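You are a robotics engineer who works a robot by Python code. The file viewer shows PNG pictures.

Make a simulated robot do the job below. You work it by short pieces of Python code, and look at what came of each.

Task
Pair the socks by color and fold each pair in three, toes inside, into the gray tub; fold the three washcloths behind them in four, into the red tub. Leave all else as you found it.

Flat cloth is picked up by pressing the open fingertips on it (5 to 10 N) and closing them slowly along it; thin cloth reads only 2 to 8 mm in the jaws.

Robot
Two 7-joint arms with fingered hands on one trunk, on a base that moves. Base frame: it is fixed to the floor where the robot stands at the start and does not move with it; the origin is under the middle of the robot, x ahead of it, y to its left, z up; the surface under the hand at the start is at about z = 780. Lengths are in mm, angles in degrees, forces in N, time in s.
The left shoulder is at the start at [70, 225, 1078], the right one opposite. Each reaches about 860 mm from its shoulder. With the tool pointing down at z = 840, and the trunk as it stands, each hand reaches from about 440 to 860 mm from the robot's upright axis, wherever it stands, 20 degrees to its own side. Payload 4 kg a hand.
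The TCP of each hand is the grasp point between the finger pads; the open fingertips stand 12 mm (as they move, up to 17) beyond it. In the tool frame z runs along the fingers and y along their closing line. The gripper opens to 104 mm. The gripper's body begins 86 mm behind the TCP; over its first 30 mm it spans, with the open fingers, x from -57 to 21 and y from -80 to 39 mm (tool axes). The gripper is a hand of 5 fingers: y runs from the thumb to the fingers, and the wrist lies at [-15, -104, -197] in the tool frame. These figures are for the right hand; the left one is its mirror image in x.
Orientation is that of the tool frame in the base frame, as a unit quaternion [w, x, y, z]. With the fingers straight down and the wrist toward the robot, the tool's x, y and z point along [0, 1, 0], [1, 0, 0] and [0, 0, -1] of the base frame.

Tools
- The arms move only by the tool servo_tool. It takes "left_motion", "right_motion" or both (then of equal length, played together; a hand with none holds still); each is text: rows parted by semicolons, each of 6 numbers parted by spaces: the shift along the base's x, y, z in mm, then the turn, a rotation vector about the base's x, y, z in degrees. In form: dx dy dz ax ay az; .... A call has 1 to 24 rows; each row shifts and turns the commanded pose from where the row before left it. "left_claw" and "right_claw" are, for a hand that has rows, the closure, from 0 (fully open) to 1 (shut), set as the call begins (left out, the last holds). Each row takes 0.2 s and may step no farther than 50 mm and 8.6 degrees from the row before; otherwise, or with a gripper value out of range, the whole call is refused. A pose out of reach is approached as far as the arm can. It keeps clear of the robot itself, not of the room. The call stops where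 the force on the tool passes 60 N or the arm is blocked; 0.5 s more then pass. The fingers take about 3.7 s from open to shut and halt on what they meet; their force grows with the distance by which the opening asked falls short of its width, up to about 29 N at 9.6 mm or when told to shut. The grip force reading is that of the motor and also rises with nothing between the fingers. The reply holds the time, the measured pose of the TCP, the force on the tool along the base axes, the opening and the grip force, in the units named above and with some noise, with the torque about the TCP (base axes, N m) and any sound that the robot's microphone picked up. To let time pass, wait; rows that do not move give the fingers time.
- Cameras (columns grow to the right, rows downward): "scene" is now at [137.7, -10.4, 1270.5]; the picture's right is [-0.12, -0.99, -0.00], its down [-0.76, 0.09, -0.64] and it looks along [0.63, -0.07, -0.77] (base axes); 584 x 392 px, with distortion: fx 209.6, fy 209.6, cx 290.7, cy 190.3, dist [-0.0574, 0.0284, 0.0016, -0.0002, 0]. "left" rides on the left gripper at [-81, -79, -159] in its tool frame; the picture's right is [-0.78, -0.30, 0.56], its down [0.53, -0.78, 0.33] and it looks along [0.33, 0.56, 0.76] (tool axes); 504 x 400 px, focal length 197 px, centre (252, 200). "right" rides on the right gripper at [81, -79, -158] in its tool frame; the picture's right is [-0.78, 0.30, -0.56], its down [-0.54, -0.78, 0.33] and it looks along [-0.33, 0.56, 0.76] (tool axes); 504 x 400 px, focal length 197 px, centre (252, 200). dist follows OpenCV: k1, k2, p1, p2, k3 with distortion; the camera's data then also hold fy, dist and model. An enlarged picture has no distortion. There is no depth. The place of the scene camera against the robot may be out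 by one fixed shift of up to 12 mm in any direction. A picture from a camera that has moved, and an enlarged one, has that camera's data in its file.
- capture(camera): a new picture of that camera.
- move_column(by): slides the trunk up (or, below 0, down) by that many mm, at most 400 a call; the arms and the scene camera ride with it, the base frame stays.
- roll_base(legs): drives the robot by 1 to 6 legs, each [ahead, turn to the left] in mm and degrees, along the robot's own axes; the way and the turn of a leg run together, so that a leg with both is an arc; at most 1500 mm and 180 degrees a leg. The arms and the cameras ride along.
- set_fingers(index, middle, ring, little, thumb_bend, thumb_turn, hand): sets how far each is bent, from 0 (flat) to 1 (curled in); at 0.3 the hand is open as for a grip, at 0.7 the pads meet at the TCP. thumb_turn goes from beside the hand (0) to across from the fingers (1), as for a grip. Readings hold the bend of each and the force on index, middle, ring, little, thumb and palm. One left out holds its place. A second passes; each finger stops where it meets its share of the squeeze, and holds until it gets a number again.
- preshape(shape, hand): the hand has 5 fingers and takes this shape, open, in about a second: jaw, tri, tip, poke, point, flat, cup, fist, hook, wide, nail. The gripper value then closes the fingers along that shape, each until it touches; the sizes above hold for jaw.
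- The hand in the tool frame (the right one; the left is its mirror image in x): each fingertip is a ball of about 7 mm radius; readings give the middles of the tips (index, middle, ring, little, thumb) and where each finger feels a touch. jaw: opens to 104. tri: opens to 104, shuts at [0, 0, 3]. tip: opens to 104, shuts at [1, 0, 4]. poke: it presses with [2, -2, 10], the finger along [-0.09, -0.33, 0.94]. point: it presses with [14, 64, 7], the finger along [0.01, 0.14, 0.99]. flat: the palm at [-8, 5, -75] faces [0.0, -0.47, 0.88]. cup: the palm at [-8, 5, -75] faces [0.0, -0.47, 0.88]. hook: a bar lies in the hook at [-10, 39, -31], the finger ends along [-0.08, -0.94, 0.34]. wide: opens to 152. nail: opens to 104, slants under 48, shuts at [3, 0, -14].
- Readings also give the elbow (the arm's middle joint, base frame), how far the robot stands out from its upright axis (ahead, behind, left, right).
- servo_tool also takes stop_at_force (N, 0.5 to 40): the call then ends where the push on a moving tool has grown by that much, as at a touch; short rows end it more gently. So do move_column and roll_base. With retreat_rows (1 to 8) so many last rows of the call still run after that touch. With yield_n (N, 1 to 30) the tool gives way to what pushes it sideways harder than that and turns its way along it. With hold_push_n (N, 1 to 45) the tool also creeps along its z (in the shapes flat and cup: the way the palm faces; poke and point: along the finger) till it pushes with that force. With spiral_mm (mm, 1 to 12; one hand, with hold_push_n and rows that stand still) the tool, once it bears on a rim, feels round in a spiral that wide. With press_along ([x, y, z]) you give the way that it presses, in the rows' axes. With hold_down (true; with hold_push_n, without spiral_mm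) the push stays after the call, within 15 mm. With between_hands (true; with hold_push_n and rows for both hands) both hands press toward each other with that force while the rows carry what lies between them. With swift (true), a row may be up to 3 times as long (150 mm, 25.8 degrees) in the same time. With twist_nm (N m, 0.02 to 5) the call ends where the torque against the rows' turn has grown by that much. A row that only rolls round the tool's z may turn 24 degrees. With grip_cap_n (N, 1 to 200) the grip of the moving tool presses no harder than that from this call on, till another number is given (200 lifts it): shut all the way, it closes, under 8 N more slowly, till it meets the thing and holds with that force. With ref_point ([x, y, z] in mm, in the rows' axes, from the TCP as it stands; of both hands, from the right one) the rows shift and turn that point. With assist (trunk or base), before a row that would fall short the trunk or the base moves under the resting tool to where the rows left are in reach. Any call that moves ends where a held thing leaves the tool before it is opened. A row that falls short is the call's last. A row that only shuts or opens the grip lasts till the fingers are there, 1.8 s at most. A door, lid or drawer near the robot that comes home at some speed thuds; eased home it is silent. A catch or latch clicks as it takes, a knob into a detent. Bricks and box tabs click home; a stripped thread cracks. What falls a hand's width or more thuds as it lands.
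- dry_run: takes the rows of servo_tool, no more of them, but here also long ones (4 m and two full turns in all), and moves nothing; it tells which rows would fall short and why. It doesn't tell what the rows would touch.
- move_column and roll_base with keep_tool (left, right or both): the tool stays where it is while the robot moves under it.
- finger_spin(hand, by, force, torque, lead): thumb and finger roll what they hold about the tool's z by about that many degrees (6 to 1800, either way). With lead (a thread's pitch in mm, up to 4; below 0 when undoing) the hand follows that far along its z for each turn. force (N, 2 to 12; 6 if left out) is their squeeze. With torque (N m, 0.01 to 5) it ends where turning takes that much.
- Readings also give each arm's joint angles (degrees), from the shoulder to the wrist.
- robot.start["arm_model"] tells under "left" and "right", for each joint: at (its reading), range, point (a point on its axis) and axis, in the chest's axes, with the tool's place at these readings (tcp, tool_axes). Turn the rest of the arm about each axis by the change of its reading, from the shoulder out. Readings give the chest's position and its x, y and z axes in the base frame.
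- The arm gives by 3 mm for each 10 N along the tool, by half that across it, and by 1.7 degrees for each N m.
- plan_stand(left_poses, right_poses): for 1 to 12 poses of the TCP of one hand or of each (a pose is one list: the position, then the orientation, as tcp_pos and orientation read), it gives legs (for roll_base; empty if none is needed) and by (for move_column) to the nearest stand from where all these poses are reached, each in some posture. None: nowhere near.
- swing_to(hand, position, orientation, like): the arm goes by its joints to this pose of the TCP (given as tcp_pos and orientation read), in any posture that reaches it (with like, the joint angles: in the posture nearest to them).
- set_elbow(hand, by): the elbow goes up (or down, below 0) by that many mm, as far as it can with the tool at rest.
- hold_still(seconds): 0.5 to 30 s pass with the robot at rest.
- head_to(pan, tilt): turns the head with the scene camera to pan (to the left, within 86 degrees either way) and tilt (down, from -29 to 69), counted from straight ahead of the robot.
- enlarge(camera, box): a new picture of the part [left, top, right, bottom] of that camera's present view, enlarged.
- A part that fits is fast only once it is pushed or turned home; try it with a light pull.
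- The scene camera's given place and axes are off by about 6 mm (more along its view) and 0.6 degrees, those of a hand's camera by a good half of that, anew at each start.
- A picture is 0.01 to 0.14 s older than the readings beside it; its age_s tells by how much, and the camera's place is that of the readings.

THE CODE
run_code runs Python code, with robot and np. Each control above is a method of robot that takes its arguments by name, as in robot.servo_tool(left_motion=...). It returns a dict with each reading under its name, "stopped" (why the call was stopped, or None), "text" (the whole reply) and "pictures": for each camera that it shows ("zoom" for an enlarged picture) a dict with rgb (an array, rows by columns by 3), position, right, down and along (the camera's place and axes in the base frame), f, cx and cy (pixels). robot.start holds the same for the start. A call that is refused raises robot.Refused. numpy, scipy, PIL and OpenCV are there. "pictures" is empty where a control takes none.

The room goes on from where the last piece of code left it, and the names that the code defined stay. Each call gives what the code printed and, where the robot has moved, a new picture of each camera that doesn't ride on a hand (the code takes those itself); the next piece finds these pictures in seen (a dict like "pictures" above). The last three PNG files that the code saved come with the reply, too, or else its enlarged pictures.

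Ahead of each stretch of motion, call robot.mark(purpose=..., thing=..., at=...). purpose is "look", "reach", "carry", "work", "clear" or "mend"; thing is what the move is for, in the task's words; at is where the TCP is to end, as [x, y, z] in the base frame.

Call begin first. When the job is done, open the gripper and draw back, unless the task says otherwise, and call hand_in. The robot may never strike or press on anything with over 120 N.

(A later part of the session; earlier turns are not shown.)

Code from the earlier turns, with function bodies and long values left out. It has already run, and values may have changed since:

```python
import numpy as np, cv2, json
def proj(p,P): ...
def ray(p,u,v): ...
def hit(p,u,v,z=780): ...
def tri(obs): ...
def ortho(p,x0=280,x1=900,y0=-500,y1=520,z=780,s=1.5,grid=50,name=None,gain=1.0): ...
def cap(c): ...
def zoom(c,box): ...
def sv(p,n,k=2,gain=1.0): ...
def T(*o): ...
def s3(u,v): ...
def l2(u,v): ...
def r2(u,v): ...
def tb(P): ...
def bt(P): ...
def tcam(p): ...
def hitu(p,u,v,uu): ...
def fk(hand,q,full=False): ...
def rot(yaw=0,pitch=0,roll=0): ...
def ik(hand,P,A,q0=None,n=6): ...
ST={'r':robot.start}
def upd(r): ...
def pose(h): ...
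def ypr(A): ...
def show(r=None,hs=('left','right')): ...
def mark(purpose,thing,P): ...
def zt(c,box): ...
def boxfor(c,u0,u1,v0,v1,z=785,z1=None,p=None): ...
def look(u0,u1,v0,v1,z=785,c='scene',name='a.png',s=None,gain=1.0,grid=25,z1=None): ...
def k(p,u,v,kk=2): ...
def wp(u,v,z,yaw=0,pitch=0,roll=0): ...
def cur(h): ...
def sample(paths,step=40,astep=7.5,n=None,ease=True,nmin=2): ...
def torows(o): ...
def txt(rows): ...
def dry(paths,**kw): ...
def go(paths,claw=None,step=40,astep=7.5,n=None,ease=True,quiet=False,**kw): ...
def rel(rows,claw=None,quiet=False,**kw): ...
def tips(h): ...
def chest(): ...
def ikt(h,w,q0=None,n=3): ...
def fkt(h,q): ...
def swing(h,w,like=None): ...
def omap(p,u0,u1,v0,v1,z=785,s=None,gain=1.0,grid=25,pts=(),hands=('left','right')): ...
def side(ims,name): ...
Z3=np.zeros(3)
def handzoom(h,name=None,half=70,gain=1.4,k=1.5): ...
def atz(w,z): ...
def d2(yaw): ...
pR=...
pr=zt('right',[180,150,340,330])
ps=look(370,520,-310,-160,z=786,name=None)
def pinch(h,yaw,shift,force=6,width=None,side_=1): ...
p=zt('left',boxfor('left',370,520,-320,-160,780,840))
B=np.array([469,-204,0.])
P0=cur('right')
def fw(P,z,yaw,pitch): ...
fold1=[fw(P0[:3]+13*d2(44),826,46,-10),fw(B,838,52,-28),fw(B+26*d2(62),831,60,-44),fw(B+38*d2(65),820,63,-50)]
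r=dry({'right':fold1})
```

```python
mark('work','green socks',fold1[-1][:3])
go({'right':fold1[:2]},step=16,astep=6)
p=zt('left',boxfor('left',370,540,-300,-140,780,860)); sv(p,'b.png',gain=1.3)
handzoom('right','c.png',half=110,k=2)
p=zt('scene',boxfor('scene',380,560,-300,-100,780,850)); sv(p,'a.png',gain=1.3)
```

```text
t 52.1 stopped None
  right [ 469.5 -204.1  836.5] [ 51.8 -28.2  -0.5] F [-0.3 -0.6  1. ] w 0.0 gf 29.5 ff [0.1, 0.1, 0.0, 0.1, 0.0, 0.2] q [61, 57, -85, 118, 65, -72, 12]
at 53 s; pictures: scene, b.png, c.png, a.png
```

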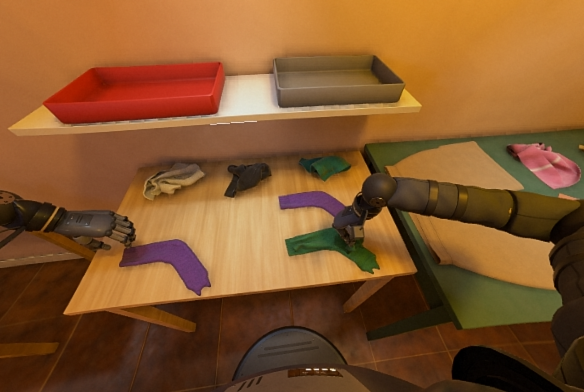

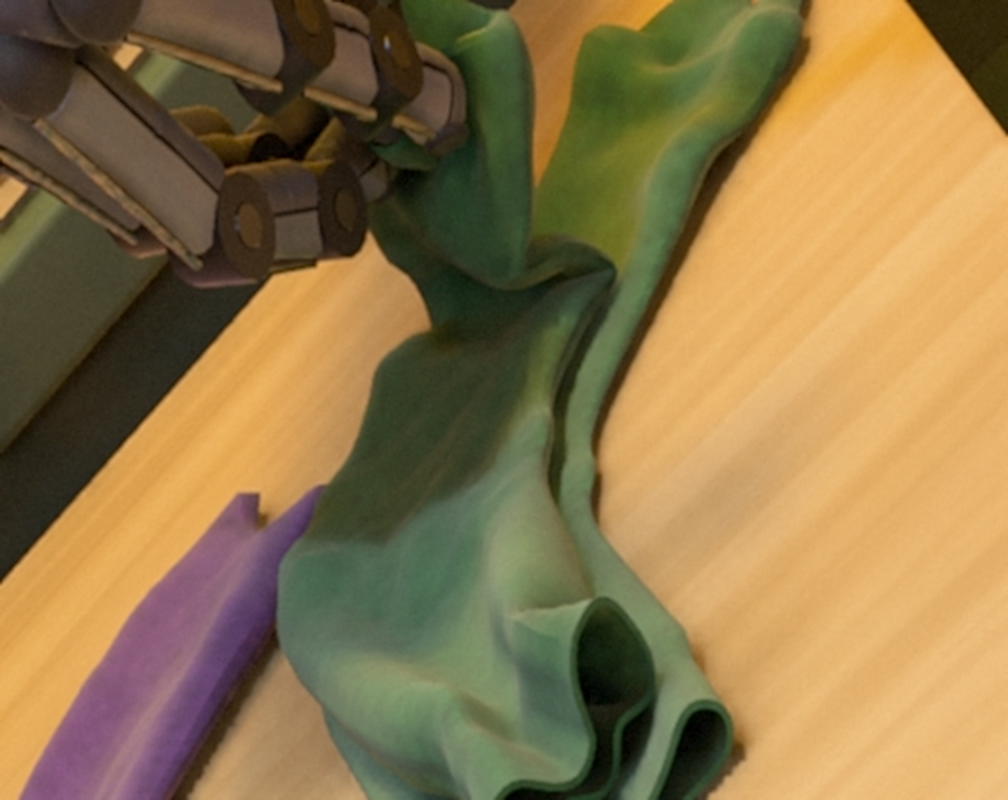

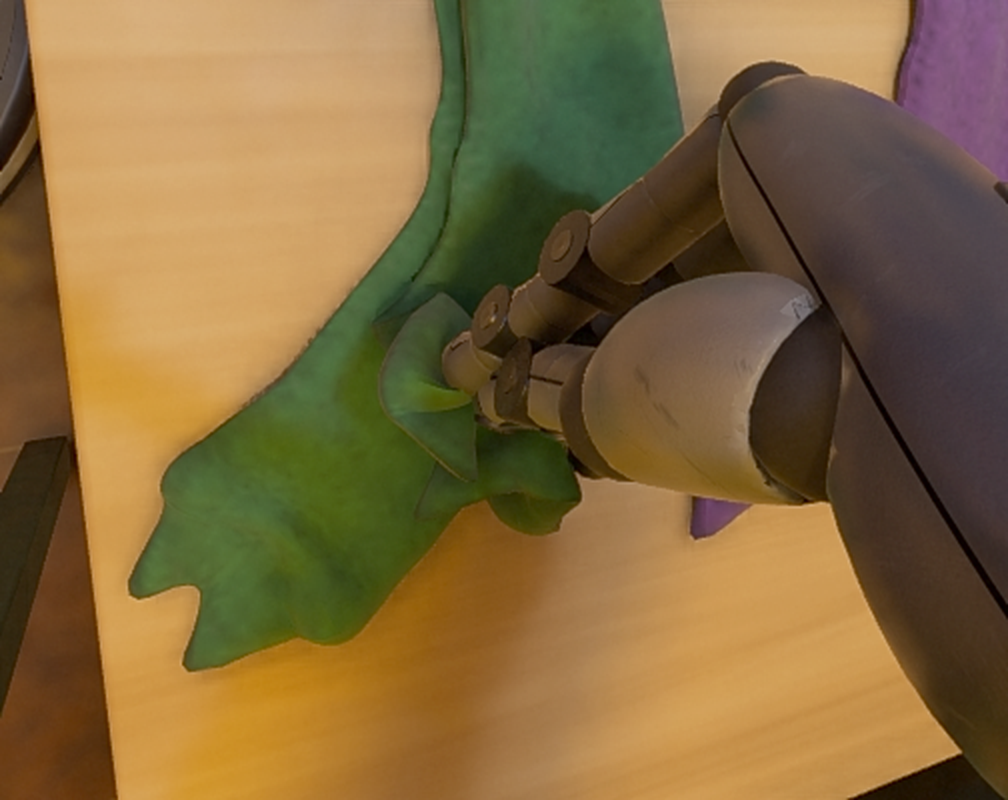

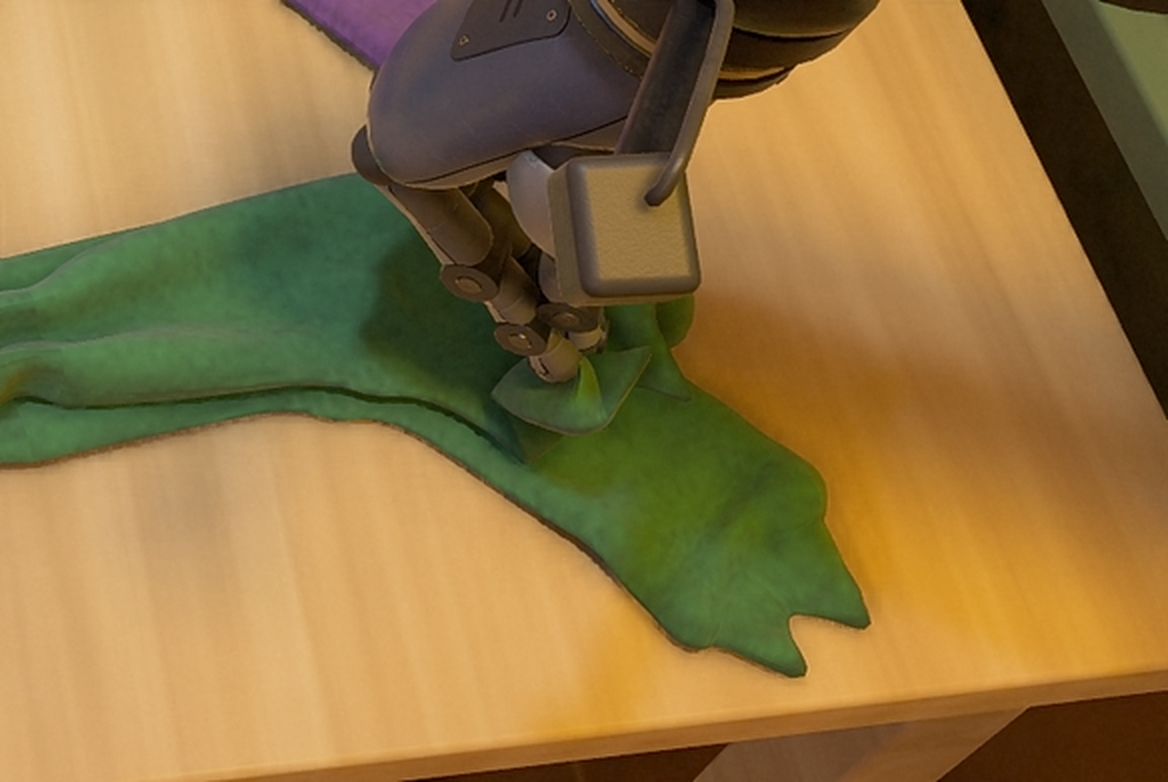

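```python
fold1=[fw(B+30*d2(62),830,60,-44),fw(B+48*d2(66),817,64,-50)]
mark('work','green socks',fold1[-1][:3])
go({'right':fold1},step=16,astep=6)
p=zt('left',boxfor('left',400,560,-260,-100,780,860)); sv(p,'b.png',gain=1.3)
handzoom('right','c.png',half=110,k=2)
p=zt('scene',boxfor('scene',380,560,-300,-100,780,850)); sv(p,'a.png',gain=1.3)
```

```text
t 54.9 stopped None
  right [ 488.7 -159.9  817.3] [ 64.4 -50.    0.7] F [-1.8  1.6  0.5] w 0.0 gf 28.7 ff [0.1, 0.0, 0.0, 0.0, 0.0, 0.1] q [66, 32, -92, 98, 69, -92, 6]
at 56 s; pictures: scene, b.png, c.png, a.png
```

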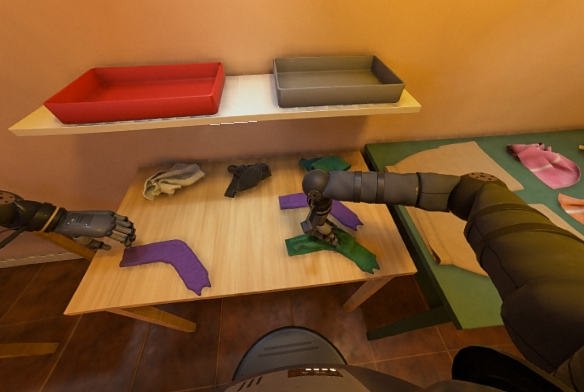

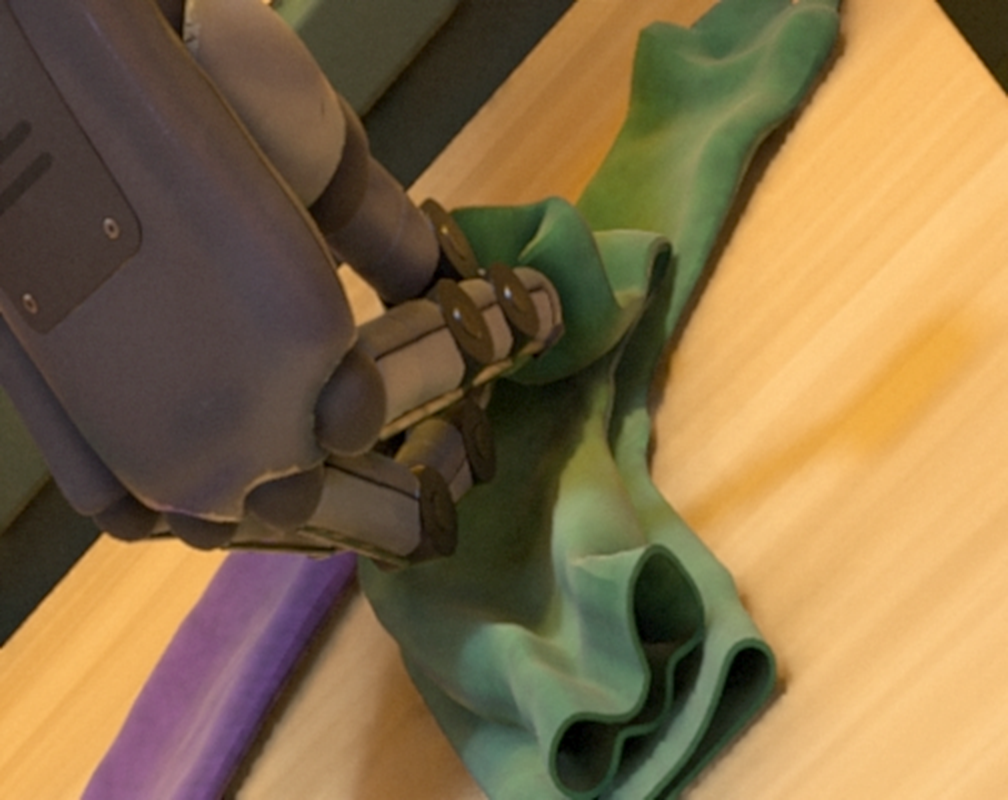

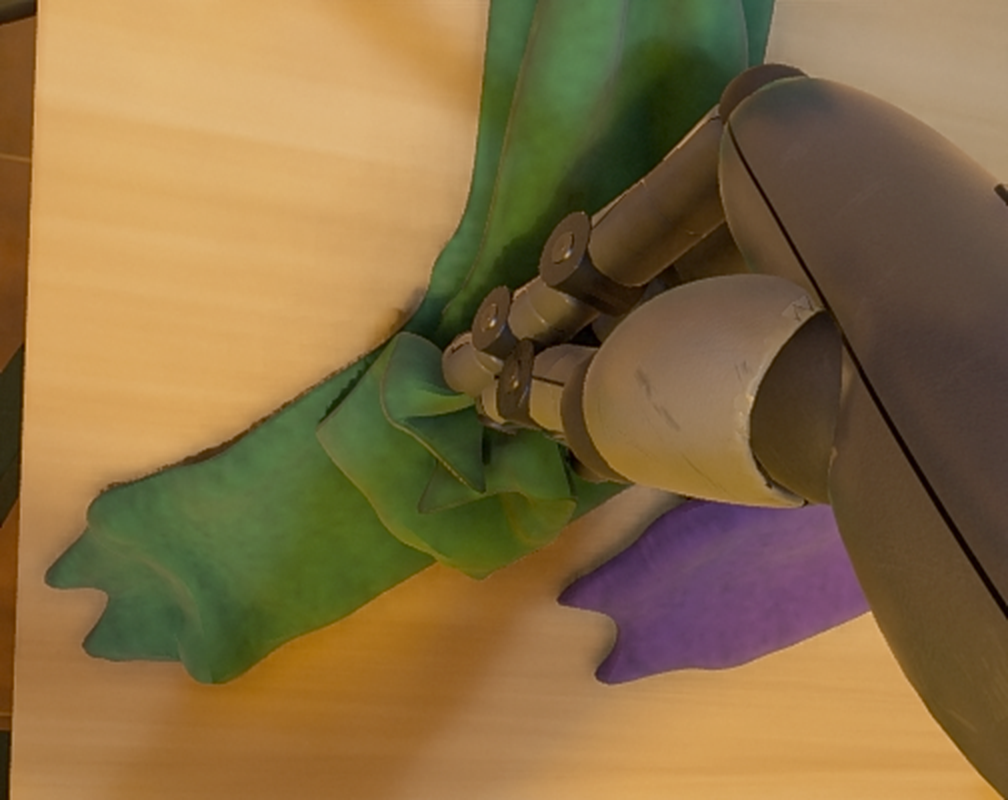

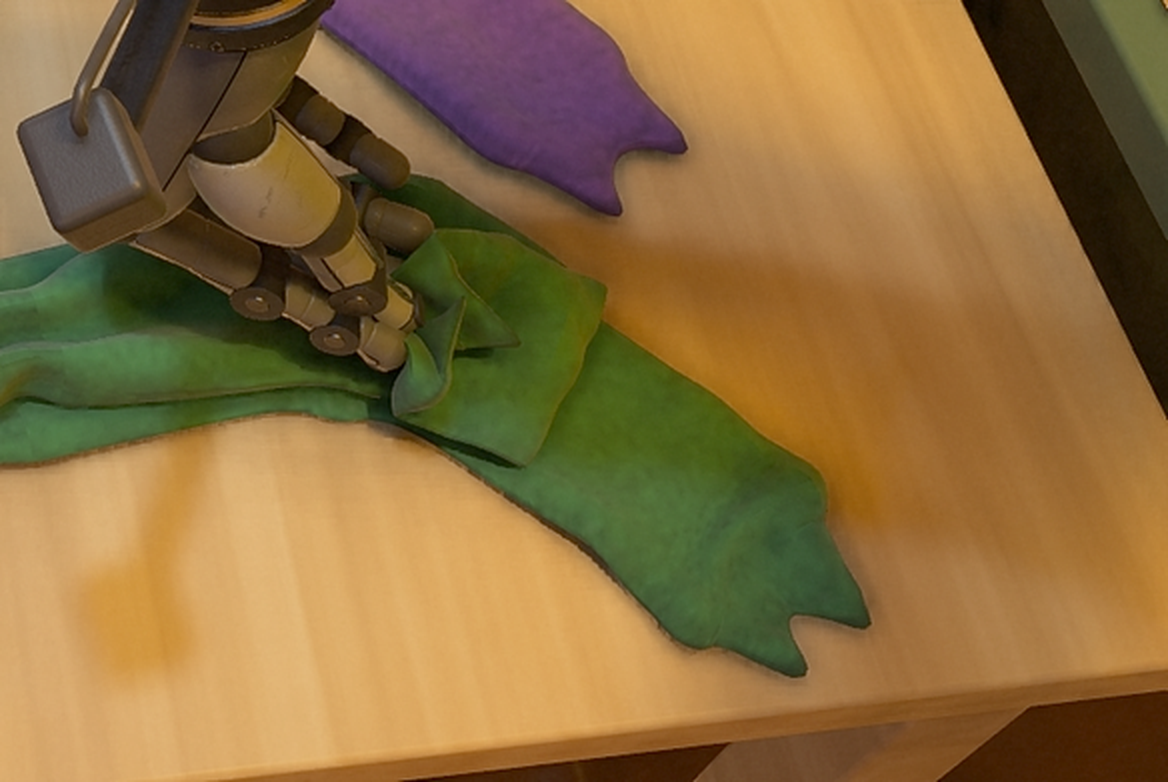

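```python
mark('clear','green socks',[505,-120,845])
r=rel({'right':[d2(68)*1+[0,0,2]]*4+[d2(68)*8+[0,0,1]]*3+[d2(68)*10+[0,0,8]]*2},claw={'right':0.72})
p=zt('left',boxfor('left',400,560,-260,-100,780,860)); sv(p,'b.png',gain=1.3)
handzoom('right','c.png',half=130,k=2)
p=zt('scene',boxfor('scene',380,560,-300,-100,780,850)); sv(p,'a.png',gain=1.3)
```

```text
t 58.6 stopped None
  right [ 506.6 -116.   843.7] [ 64.4 -49.9   0.7] F [ 0.6 -0.3  2. ] w 31.4 gf 0.0 ff [0.0, 0.0, 0.0, 0.1, 0.0, 0.1] q [69, 25, -90, 94, 72, -95, 7]
at 59 s; pictures: scene, b.png, c.png, a.png
```

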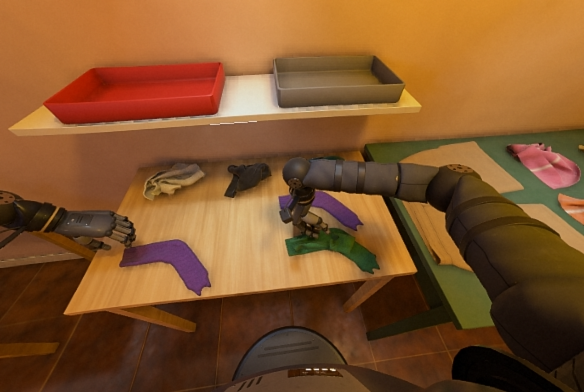

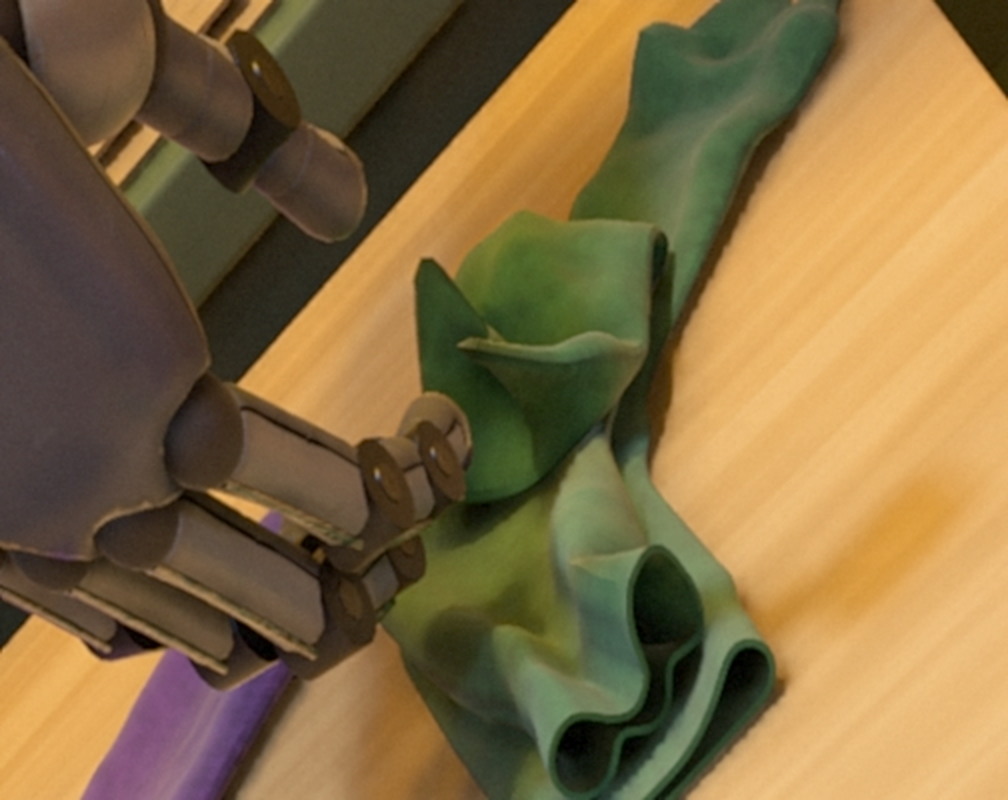

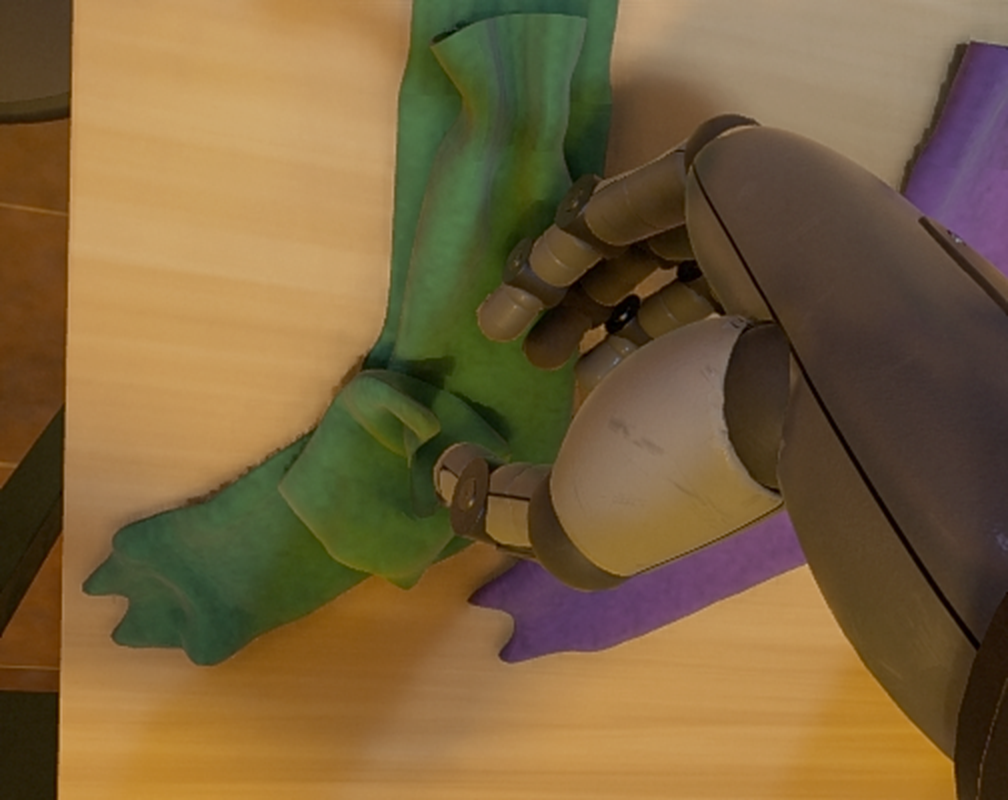

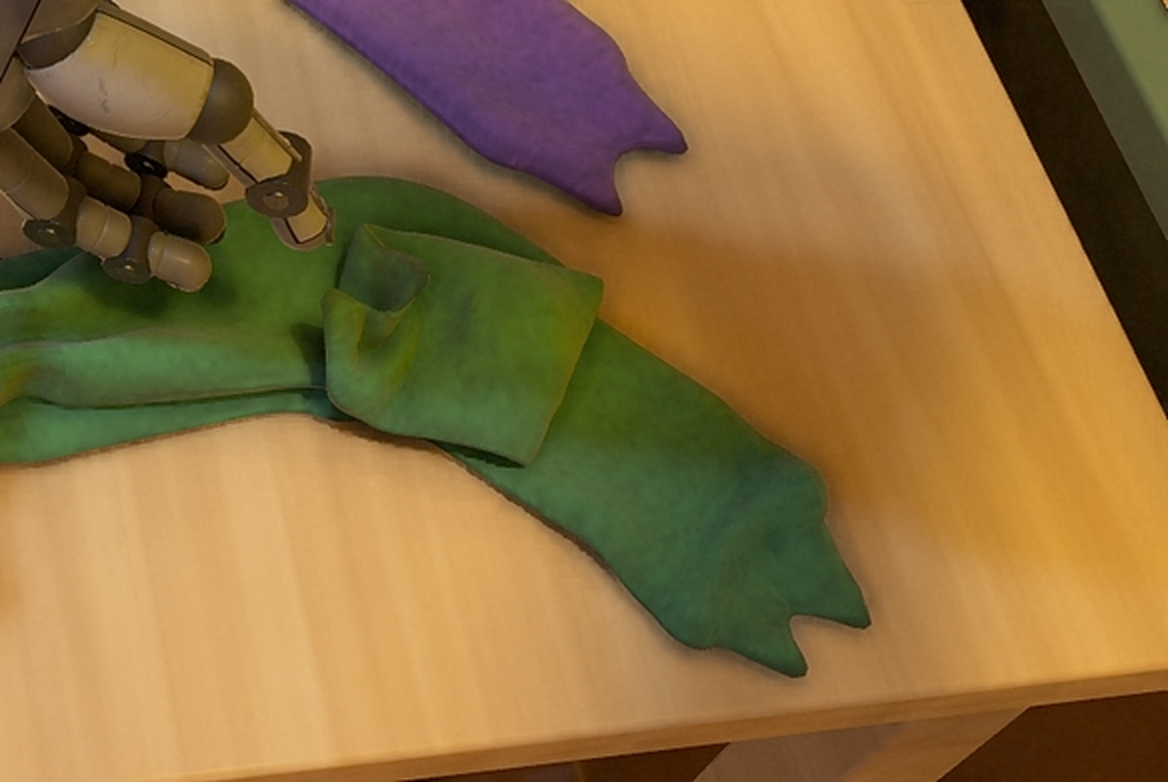

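```python
ps=look(370,570,-310,-80,z=784,name='a.png',gain=1.3)
```

```text
at 59 s; pictures: a.png
```

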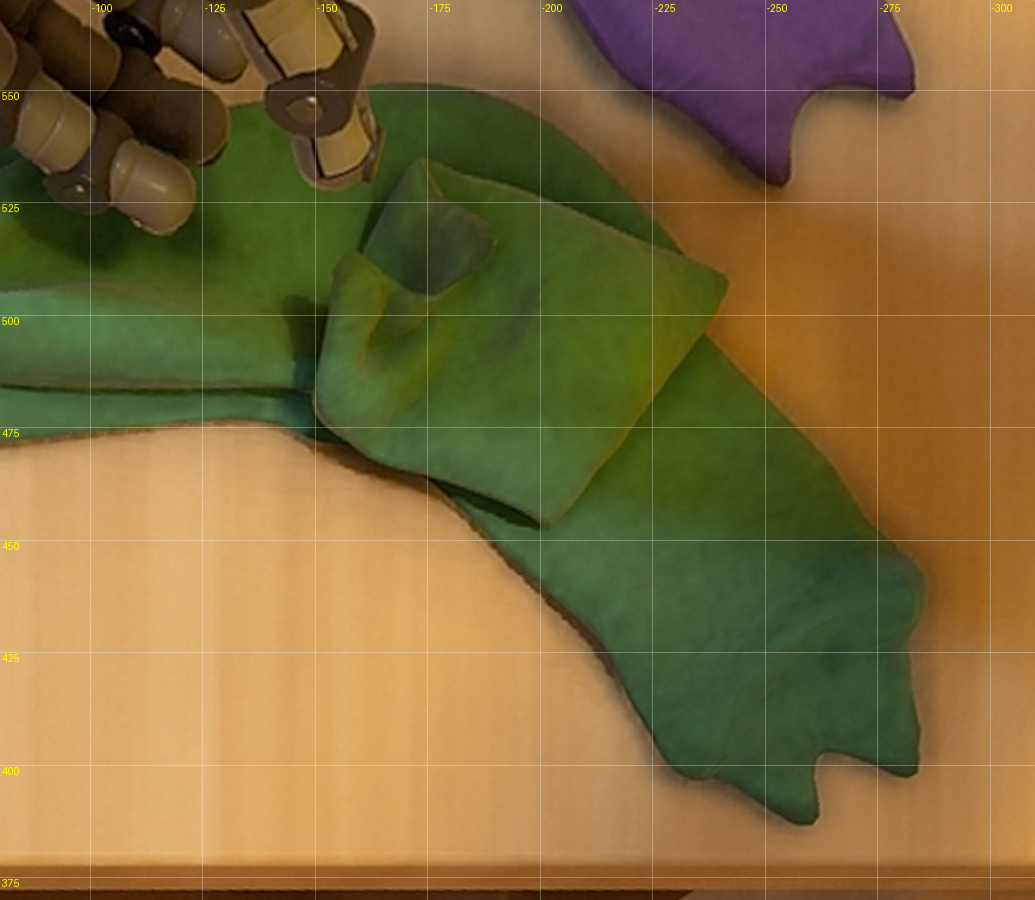

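```python
mark('reach','green socks',[420,-246,794])
go({'right':[wp(480,-170,856,54,-30),wp(430,-235,830,40,-4),wp(420,-246,808,37,1),wp(420,-246,795,37,1.5)]},claw={'right':0.76},step=30)
pinch('right',37,12)
B2=np.array([473,-213,0.]); P0=cur('right')
f2=[fw(P0[:3]+12*d2(38),826,42,-10),fw(B2,842,52,-28)]
mark('work','green socks',[488,-172,822])
go({'right':f2+[fw(B2+28*d2(64),834,62,-44),fw(B2+44*d2(70),823,68,-50)]},step=16,astep=6)
p=zt('left',boxfor('left',400,560,-260,-100,780,860)); sv(p,'b.png',gain=1.3)
p=zt('scene',boxfor('scene',380,560,-300,-100,780,850)); sv(p,'a.png',gain=1.3)
```

```text
t 61.4 stopped None
  right [ 419.7 -246.2  795.1] [36.6  1.1 -0.1] F [ 2.2 -1.2 -0.9] w 25.0 gf 0.0 ff [0.0, 0.0, 0.0, 0.0, 0.0, 0.1] q [34, 82, -82, 129, 19, -27, 45]
t 64.3 stopped None
  right [ 429.4 -237.9  793. ] [36.8  1.5 -0.4] F [0.9 0.2 3.6] w 0.0 gf 29.0 ff [0.0, 0.0, 0.1, 0.1, 0.0, 0.0] q [34, 80, -82, 128, 20, -28, 44]
[[6.6, 4.9, 4.0], [-12.4, 1.7, 3.7], [-27.5, -0.3, 0.0], [-42.1, 2.0, -11.8], [-0.6, -8.5, 4.3]]
t 67.3 stopped None
  right [ 488.  -172.5  820.3] [ 67.7 -50.2  -0.1] F [-0.4 -0.6  0.2] w 0.0 gf 29.6 ff [0.1, 0.0, 0.0, 0.0, 0.0, 0.0] q [66, 34, -92, 101, 68, -92, 2]
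at 67 s; pictures: scene, b.png, a.png
```

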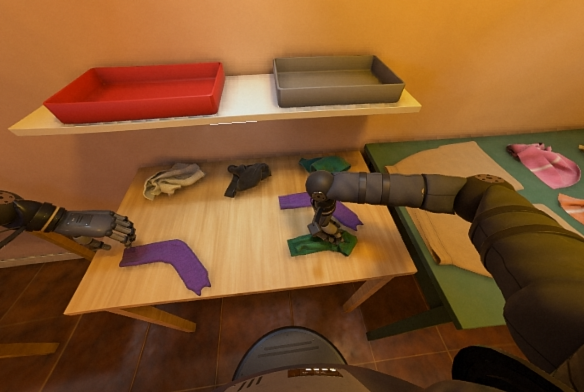

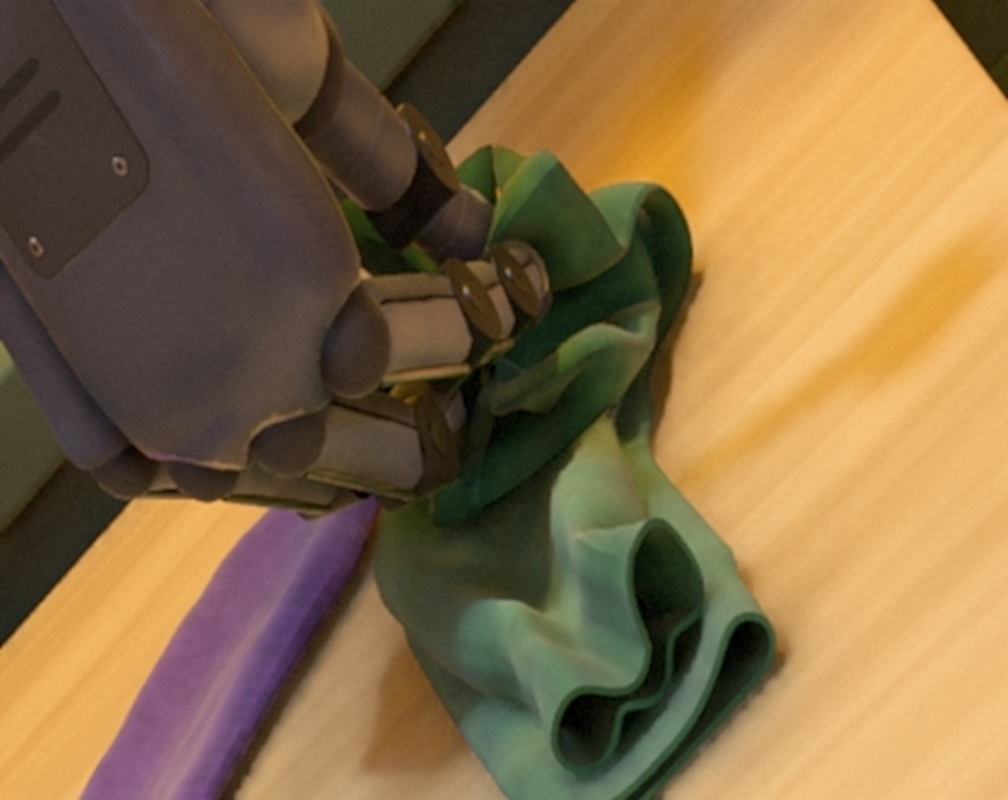

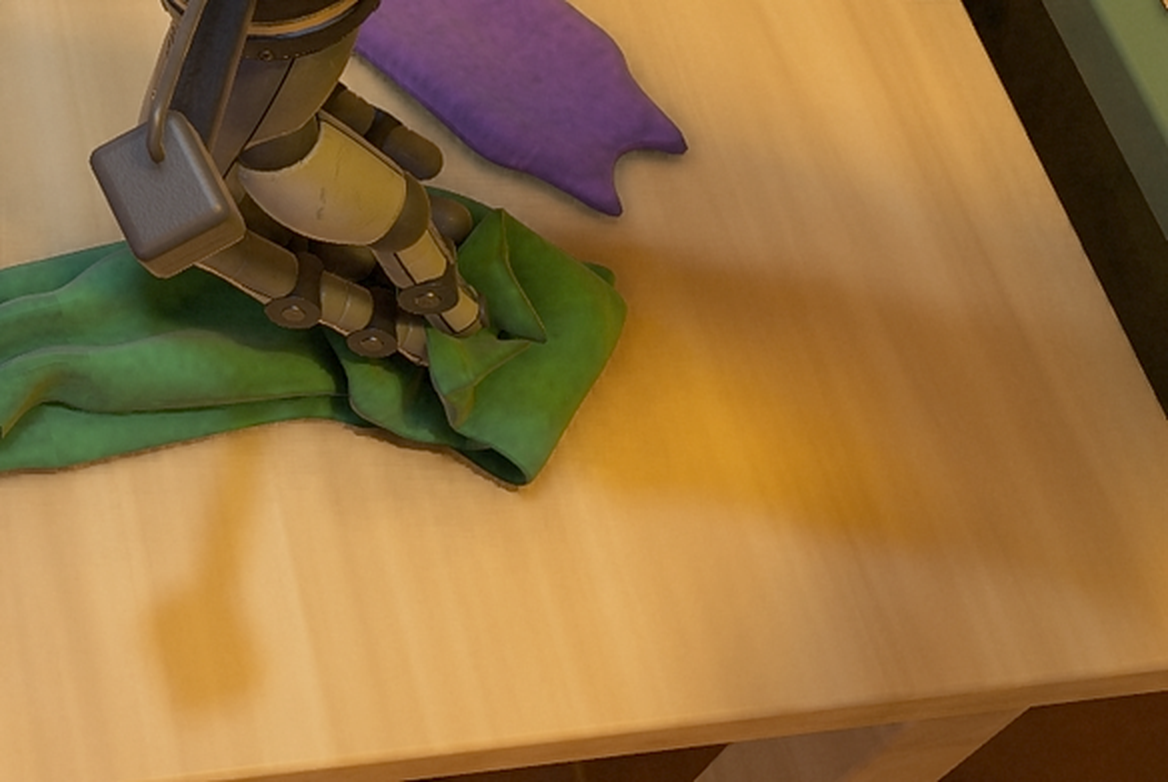

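```python
r=rel({'right':[d2(70)*3+[0,0,1]]*2+[d2(70)*0+[0,0,2.5]]*3},claw={'right':0.68})
p=zt('left',boxfor('left',400,560,-260,-100,780,860)); sv(p,'b.png',gain=1.3)
p=zt('scene',boxfor('scene',380,560,-300,-100,780,850)); sv(p,'a.png',gain=1.3)
handzoom('right','c.png',half=100,k=2)
```

```text
t 68.7 stopped None
  right [ 490.4 -166.6  829.5] [ 67.6 -49.9  -0.2] F [ 1.5  0.3 -1.6] w 33.6 gf 0.1 ff [0.1, 0.1, 0.1, 0.0, 0.0, 0.1] q [66, 33, -91, 101, 68, -94, 2]
at 69 s; pictures: scene, b.png, a.png, c.png
```

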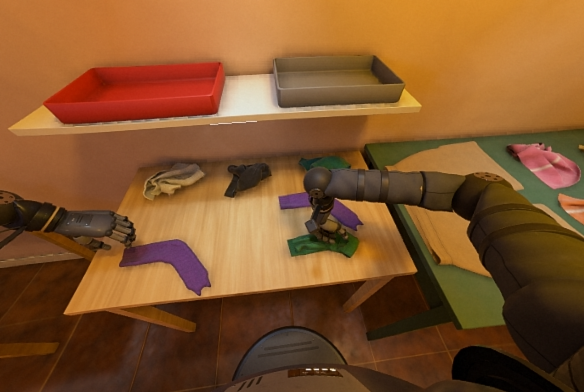

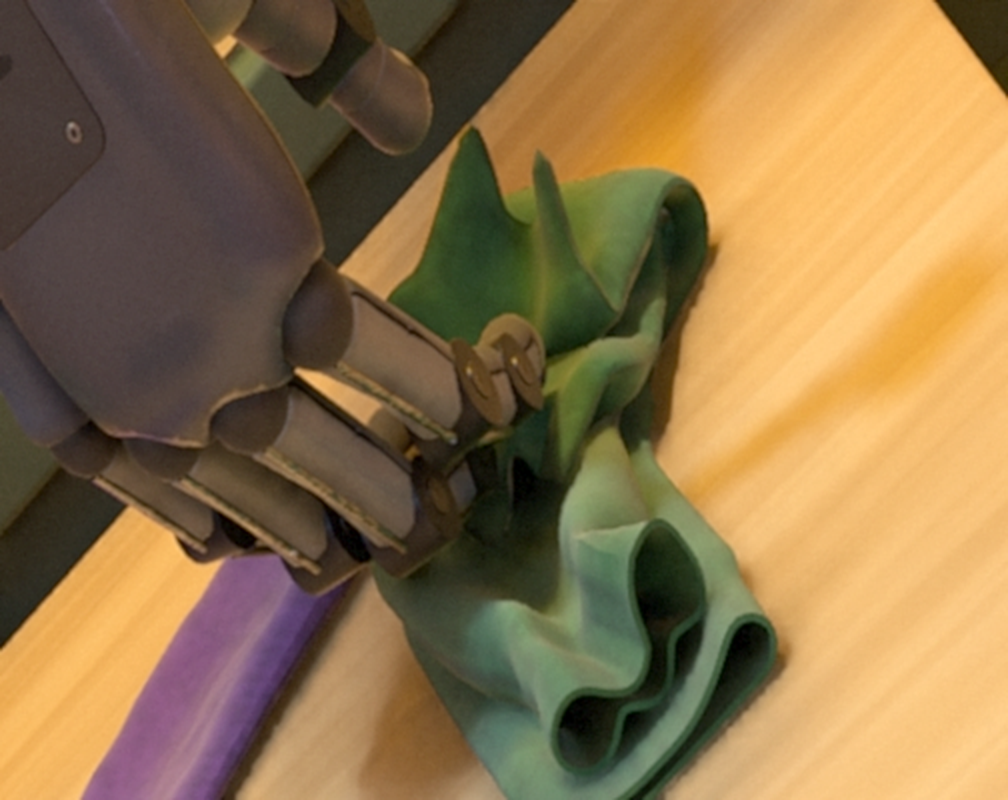

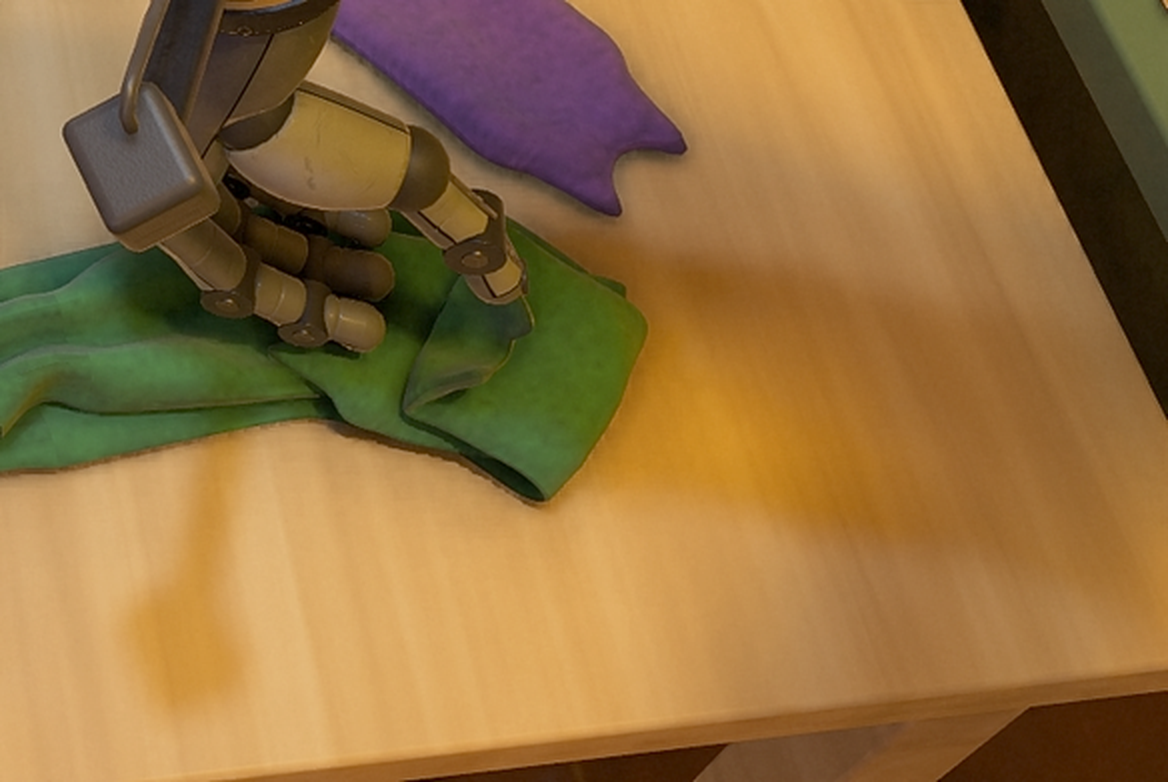

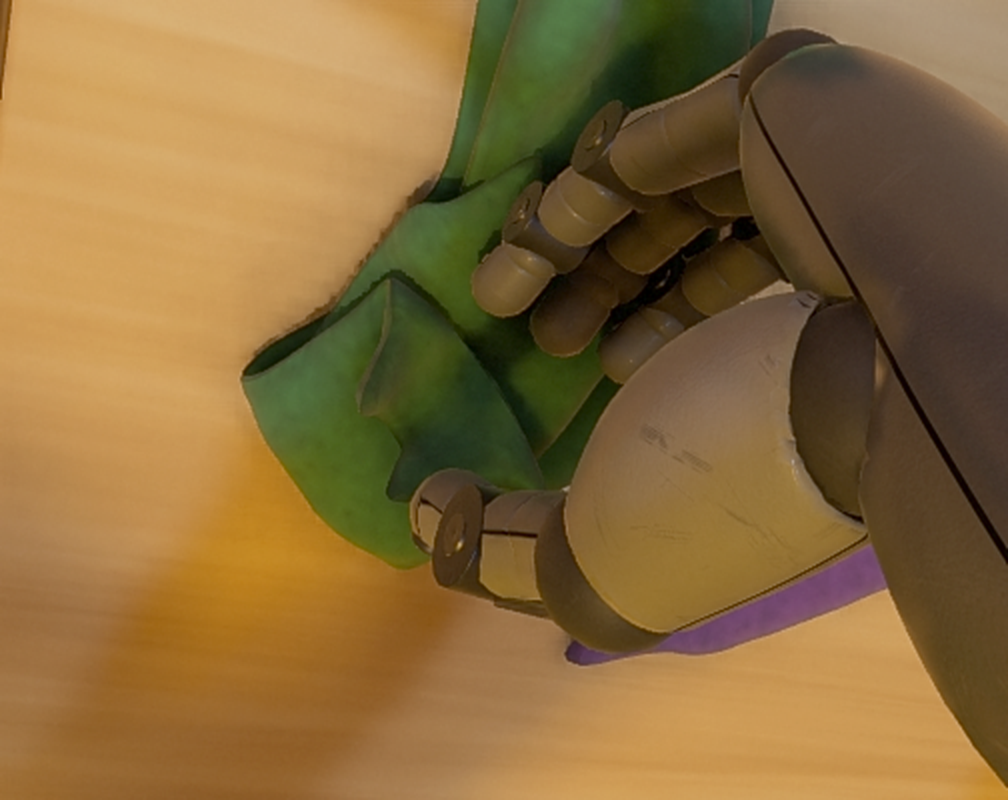

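```python
P=pose('right')[0]; dd=d2(68)
def fw2(s,z,pitch,yaw=68,lat=0): 
    Q=P+s*dd+lat*d2(158); return wp(Q[0],Q[1],z,yaw,pitch)
mark('work','green socks',fw2(50,816,0)[:3])
go({'right':[fw2(-14,830,-32,lat=0),fw2(-18,820,-8,lat=-2),fw2(-8,816,0,lat=-2),fw2(48,815,0,lat=-3),fw2(62,835,0,lat=-3)]},step=14,astep=7.5)
p=zt('left',boxfor('left',400,560,-260,-100,780,860)); sv(p,'b.png',gain=1.3)
ps=look(400,570,-270,20,z=790,name='a.png',gain=1.3)
handzoom('right','c.png',half=130,k=2)
```

```text
t 72.7 stopped None
  right [ 515.6 -110.9  835.2] [68.4 -0.3  0. ] F [-1.  -0.3 -0.4] w 33.3 gf 0.0 ff [0.1, 0.0, 0.0, 0.1, 0.0, 0.0] q [54, 54, -79, 114, 70, -45, -12]
at 73 s; pictures: scene, b.png, a.png, c.png
```

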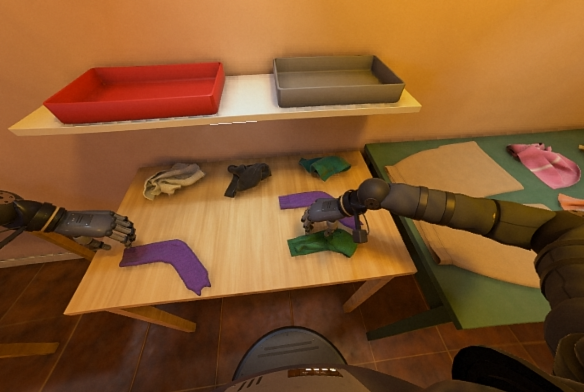

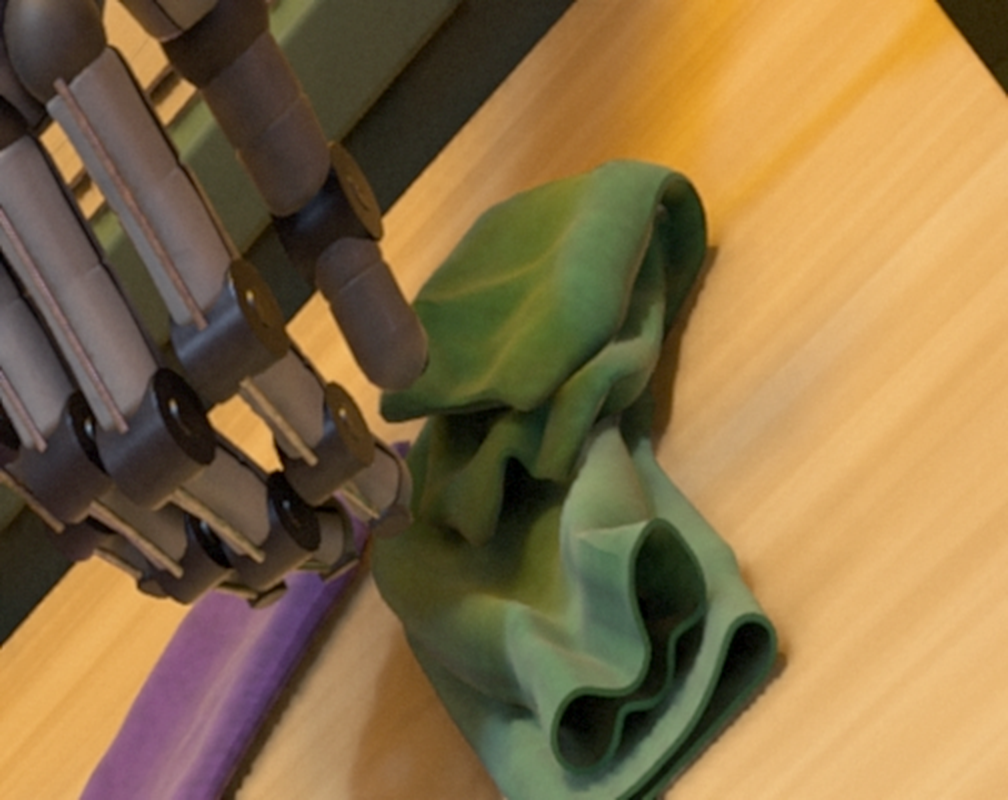

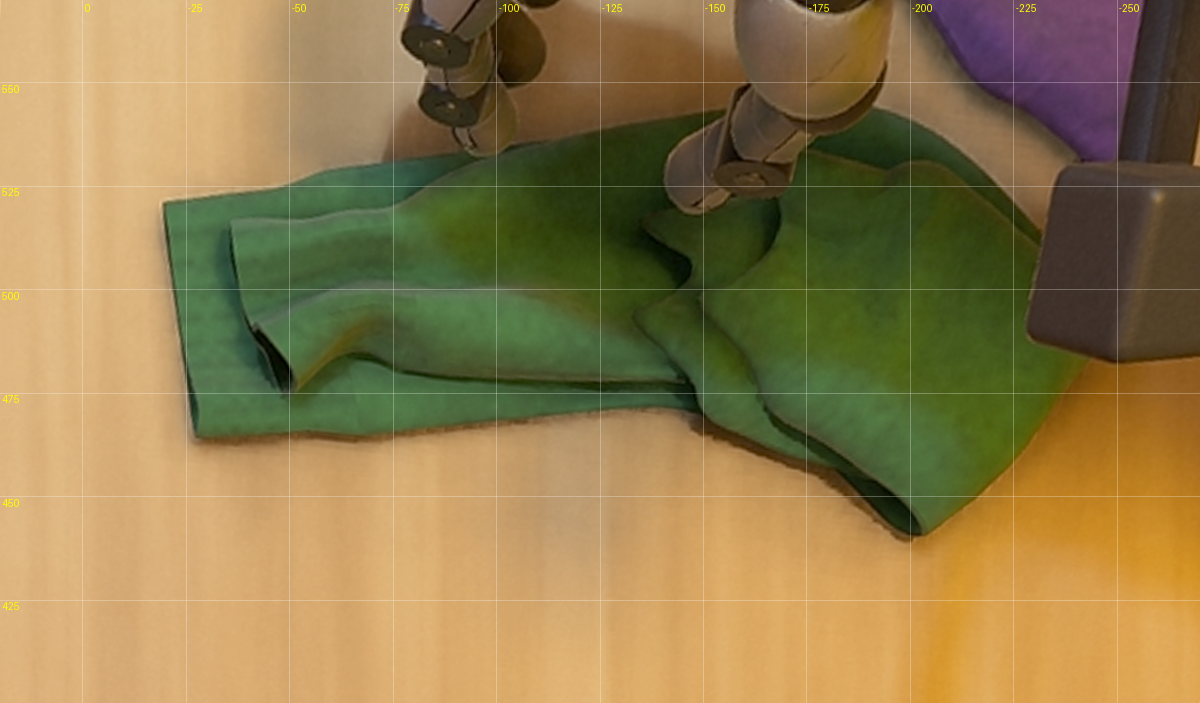

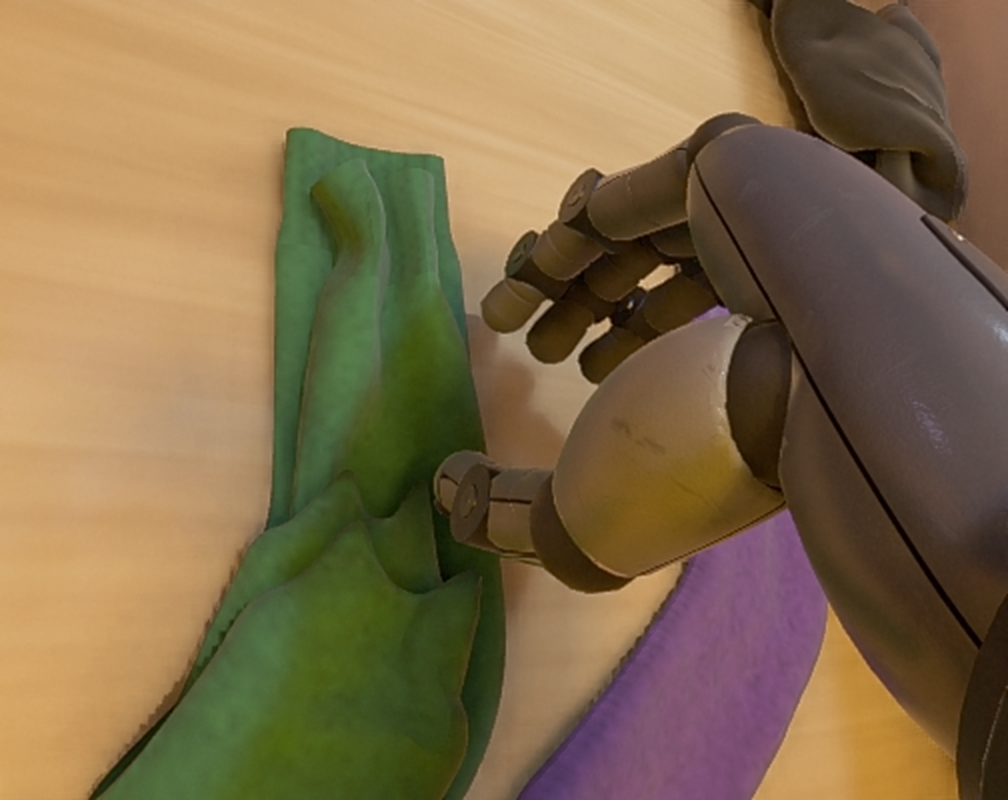

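```python
pr=tcam(cap('right')); a=omap(pr,440,560,-120,0,786,gain=1.3,hands=[])
mark('reach','green socks',[488,-53,795])
go({'right':[wp(497,-65,835,88,0),wp(488,-53,816,96,0)]},claw={'right':0.65},step=20)
pr=zt('right',[170,130,350,330]); ps=look(440,560,-120,0,name=None)
side([a,omap(pr,440,560,-120,0,786,gain=1.3,hands=['right']),omap(ps,440,560,-120,0,786,gain=1.3,hands=['right'])],'a.png')
```

```text
t 74.2 stopped None
  right [488.  -52.7 815.6] [95.7  0.1  0.1] F [ 0.2 -0.9 -0.6] w 35.8 gf 0.0 ff [0.0, 0.0, 0.0, 0.0, 0.0, 0.0] q [55, 43, -82, 106, 85, -52, -42]
at 74 s; pictures: scene
```

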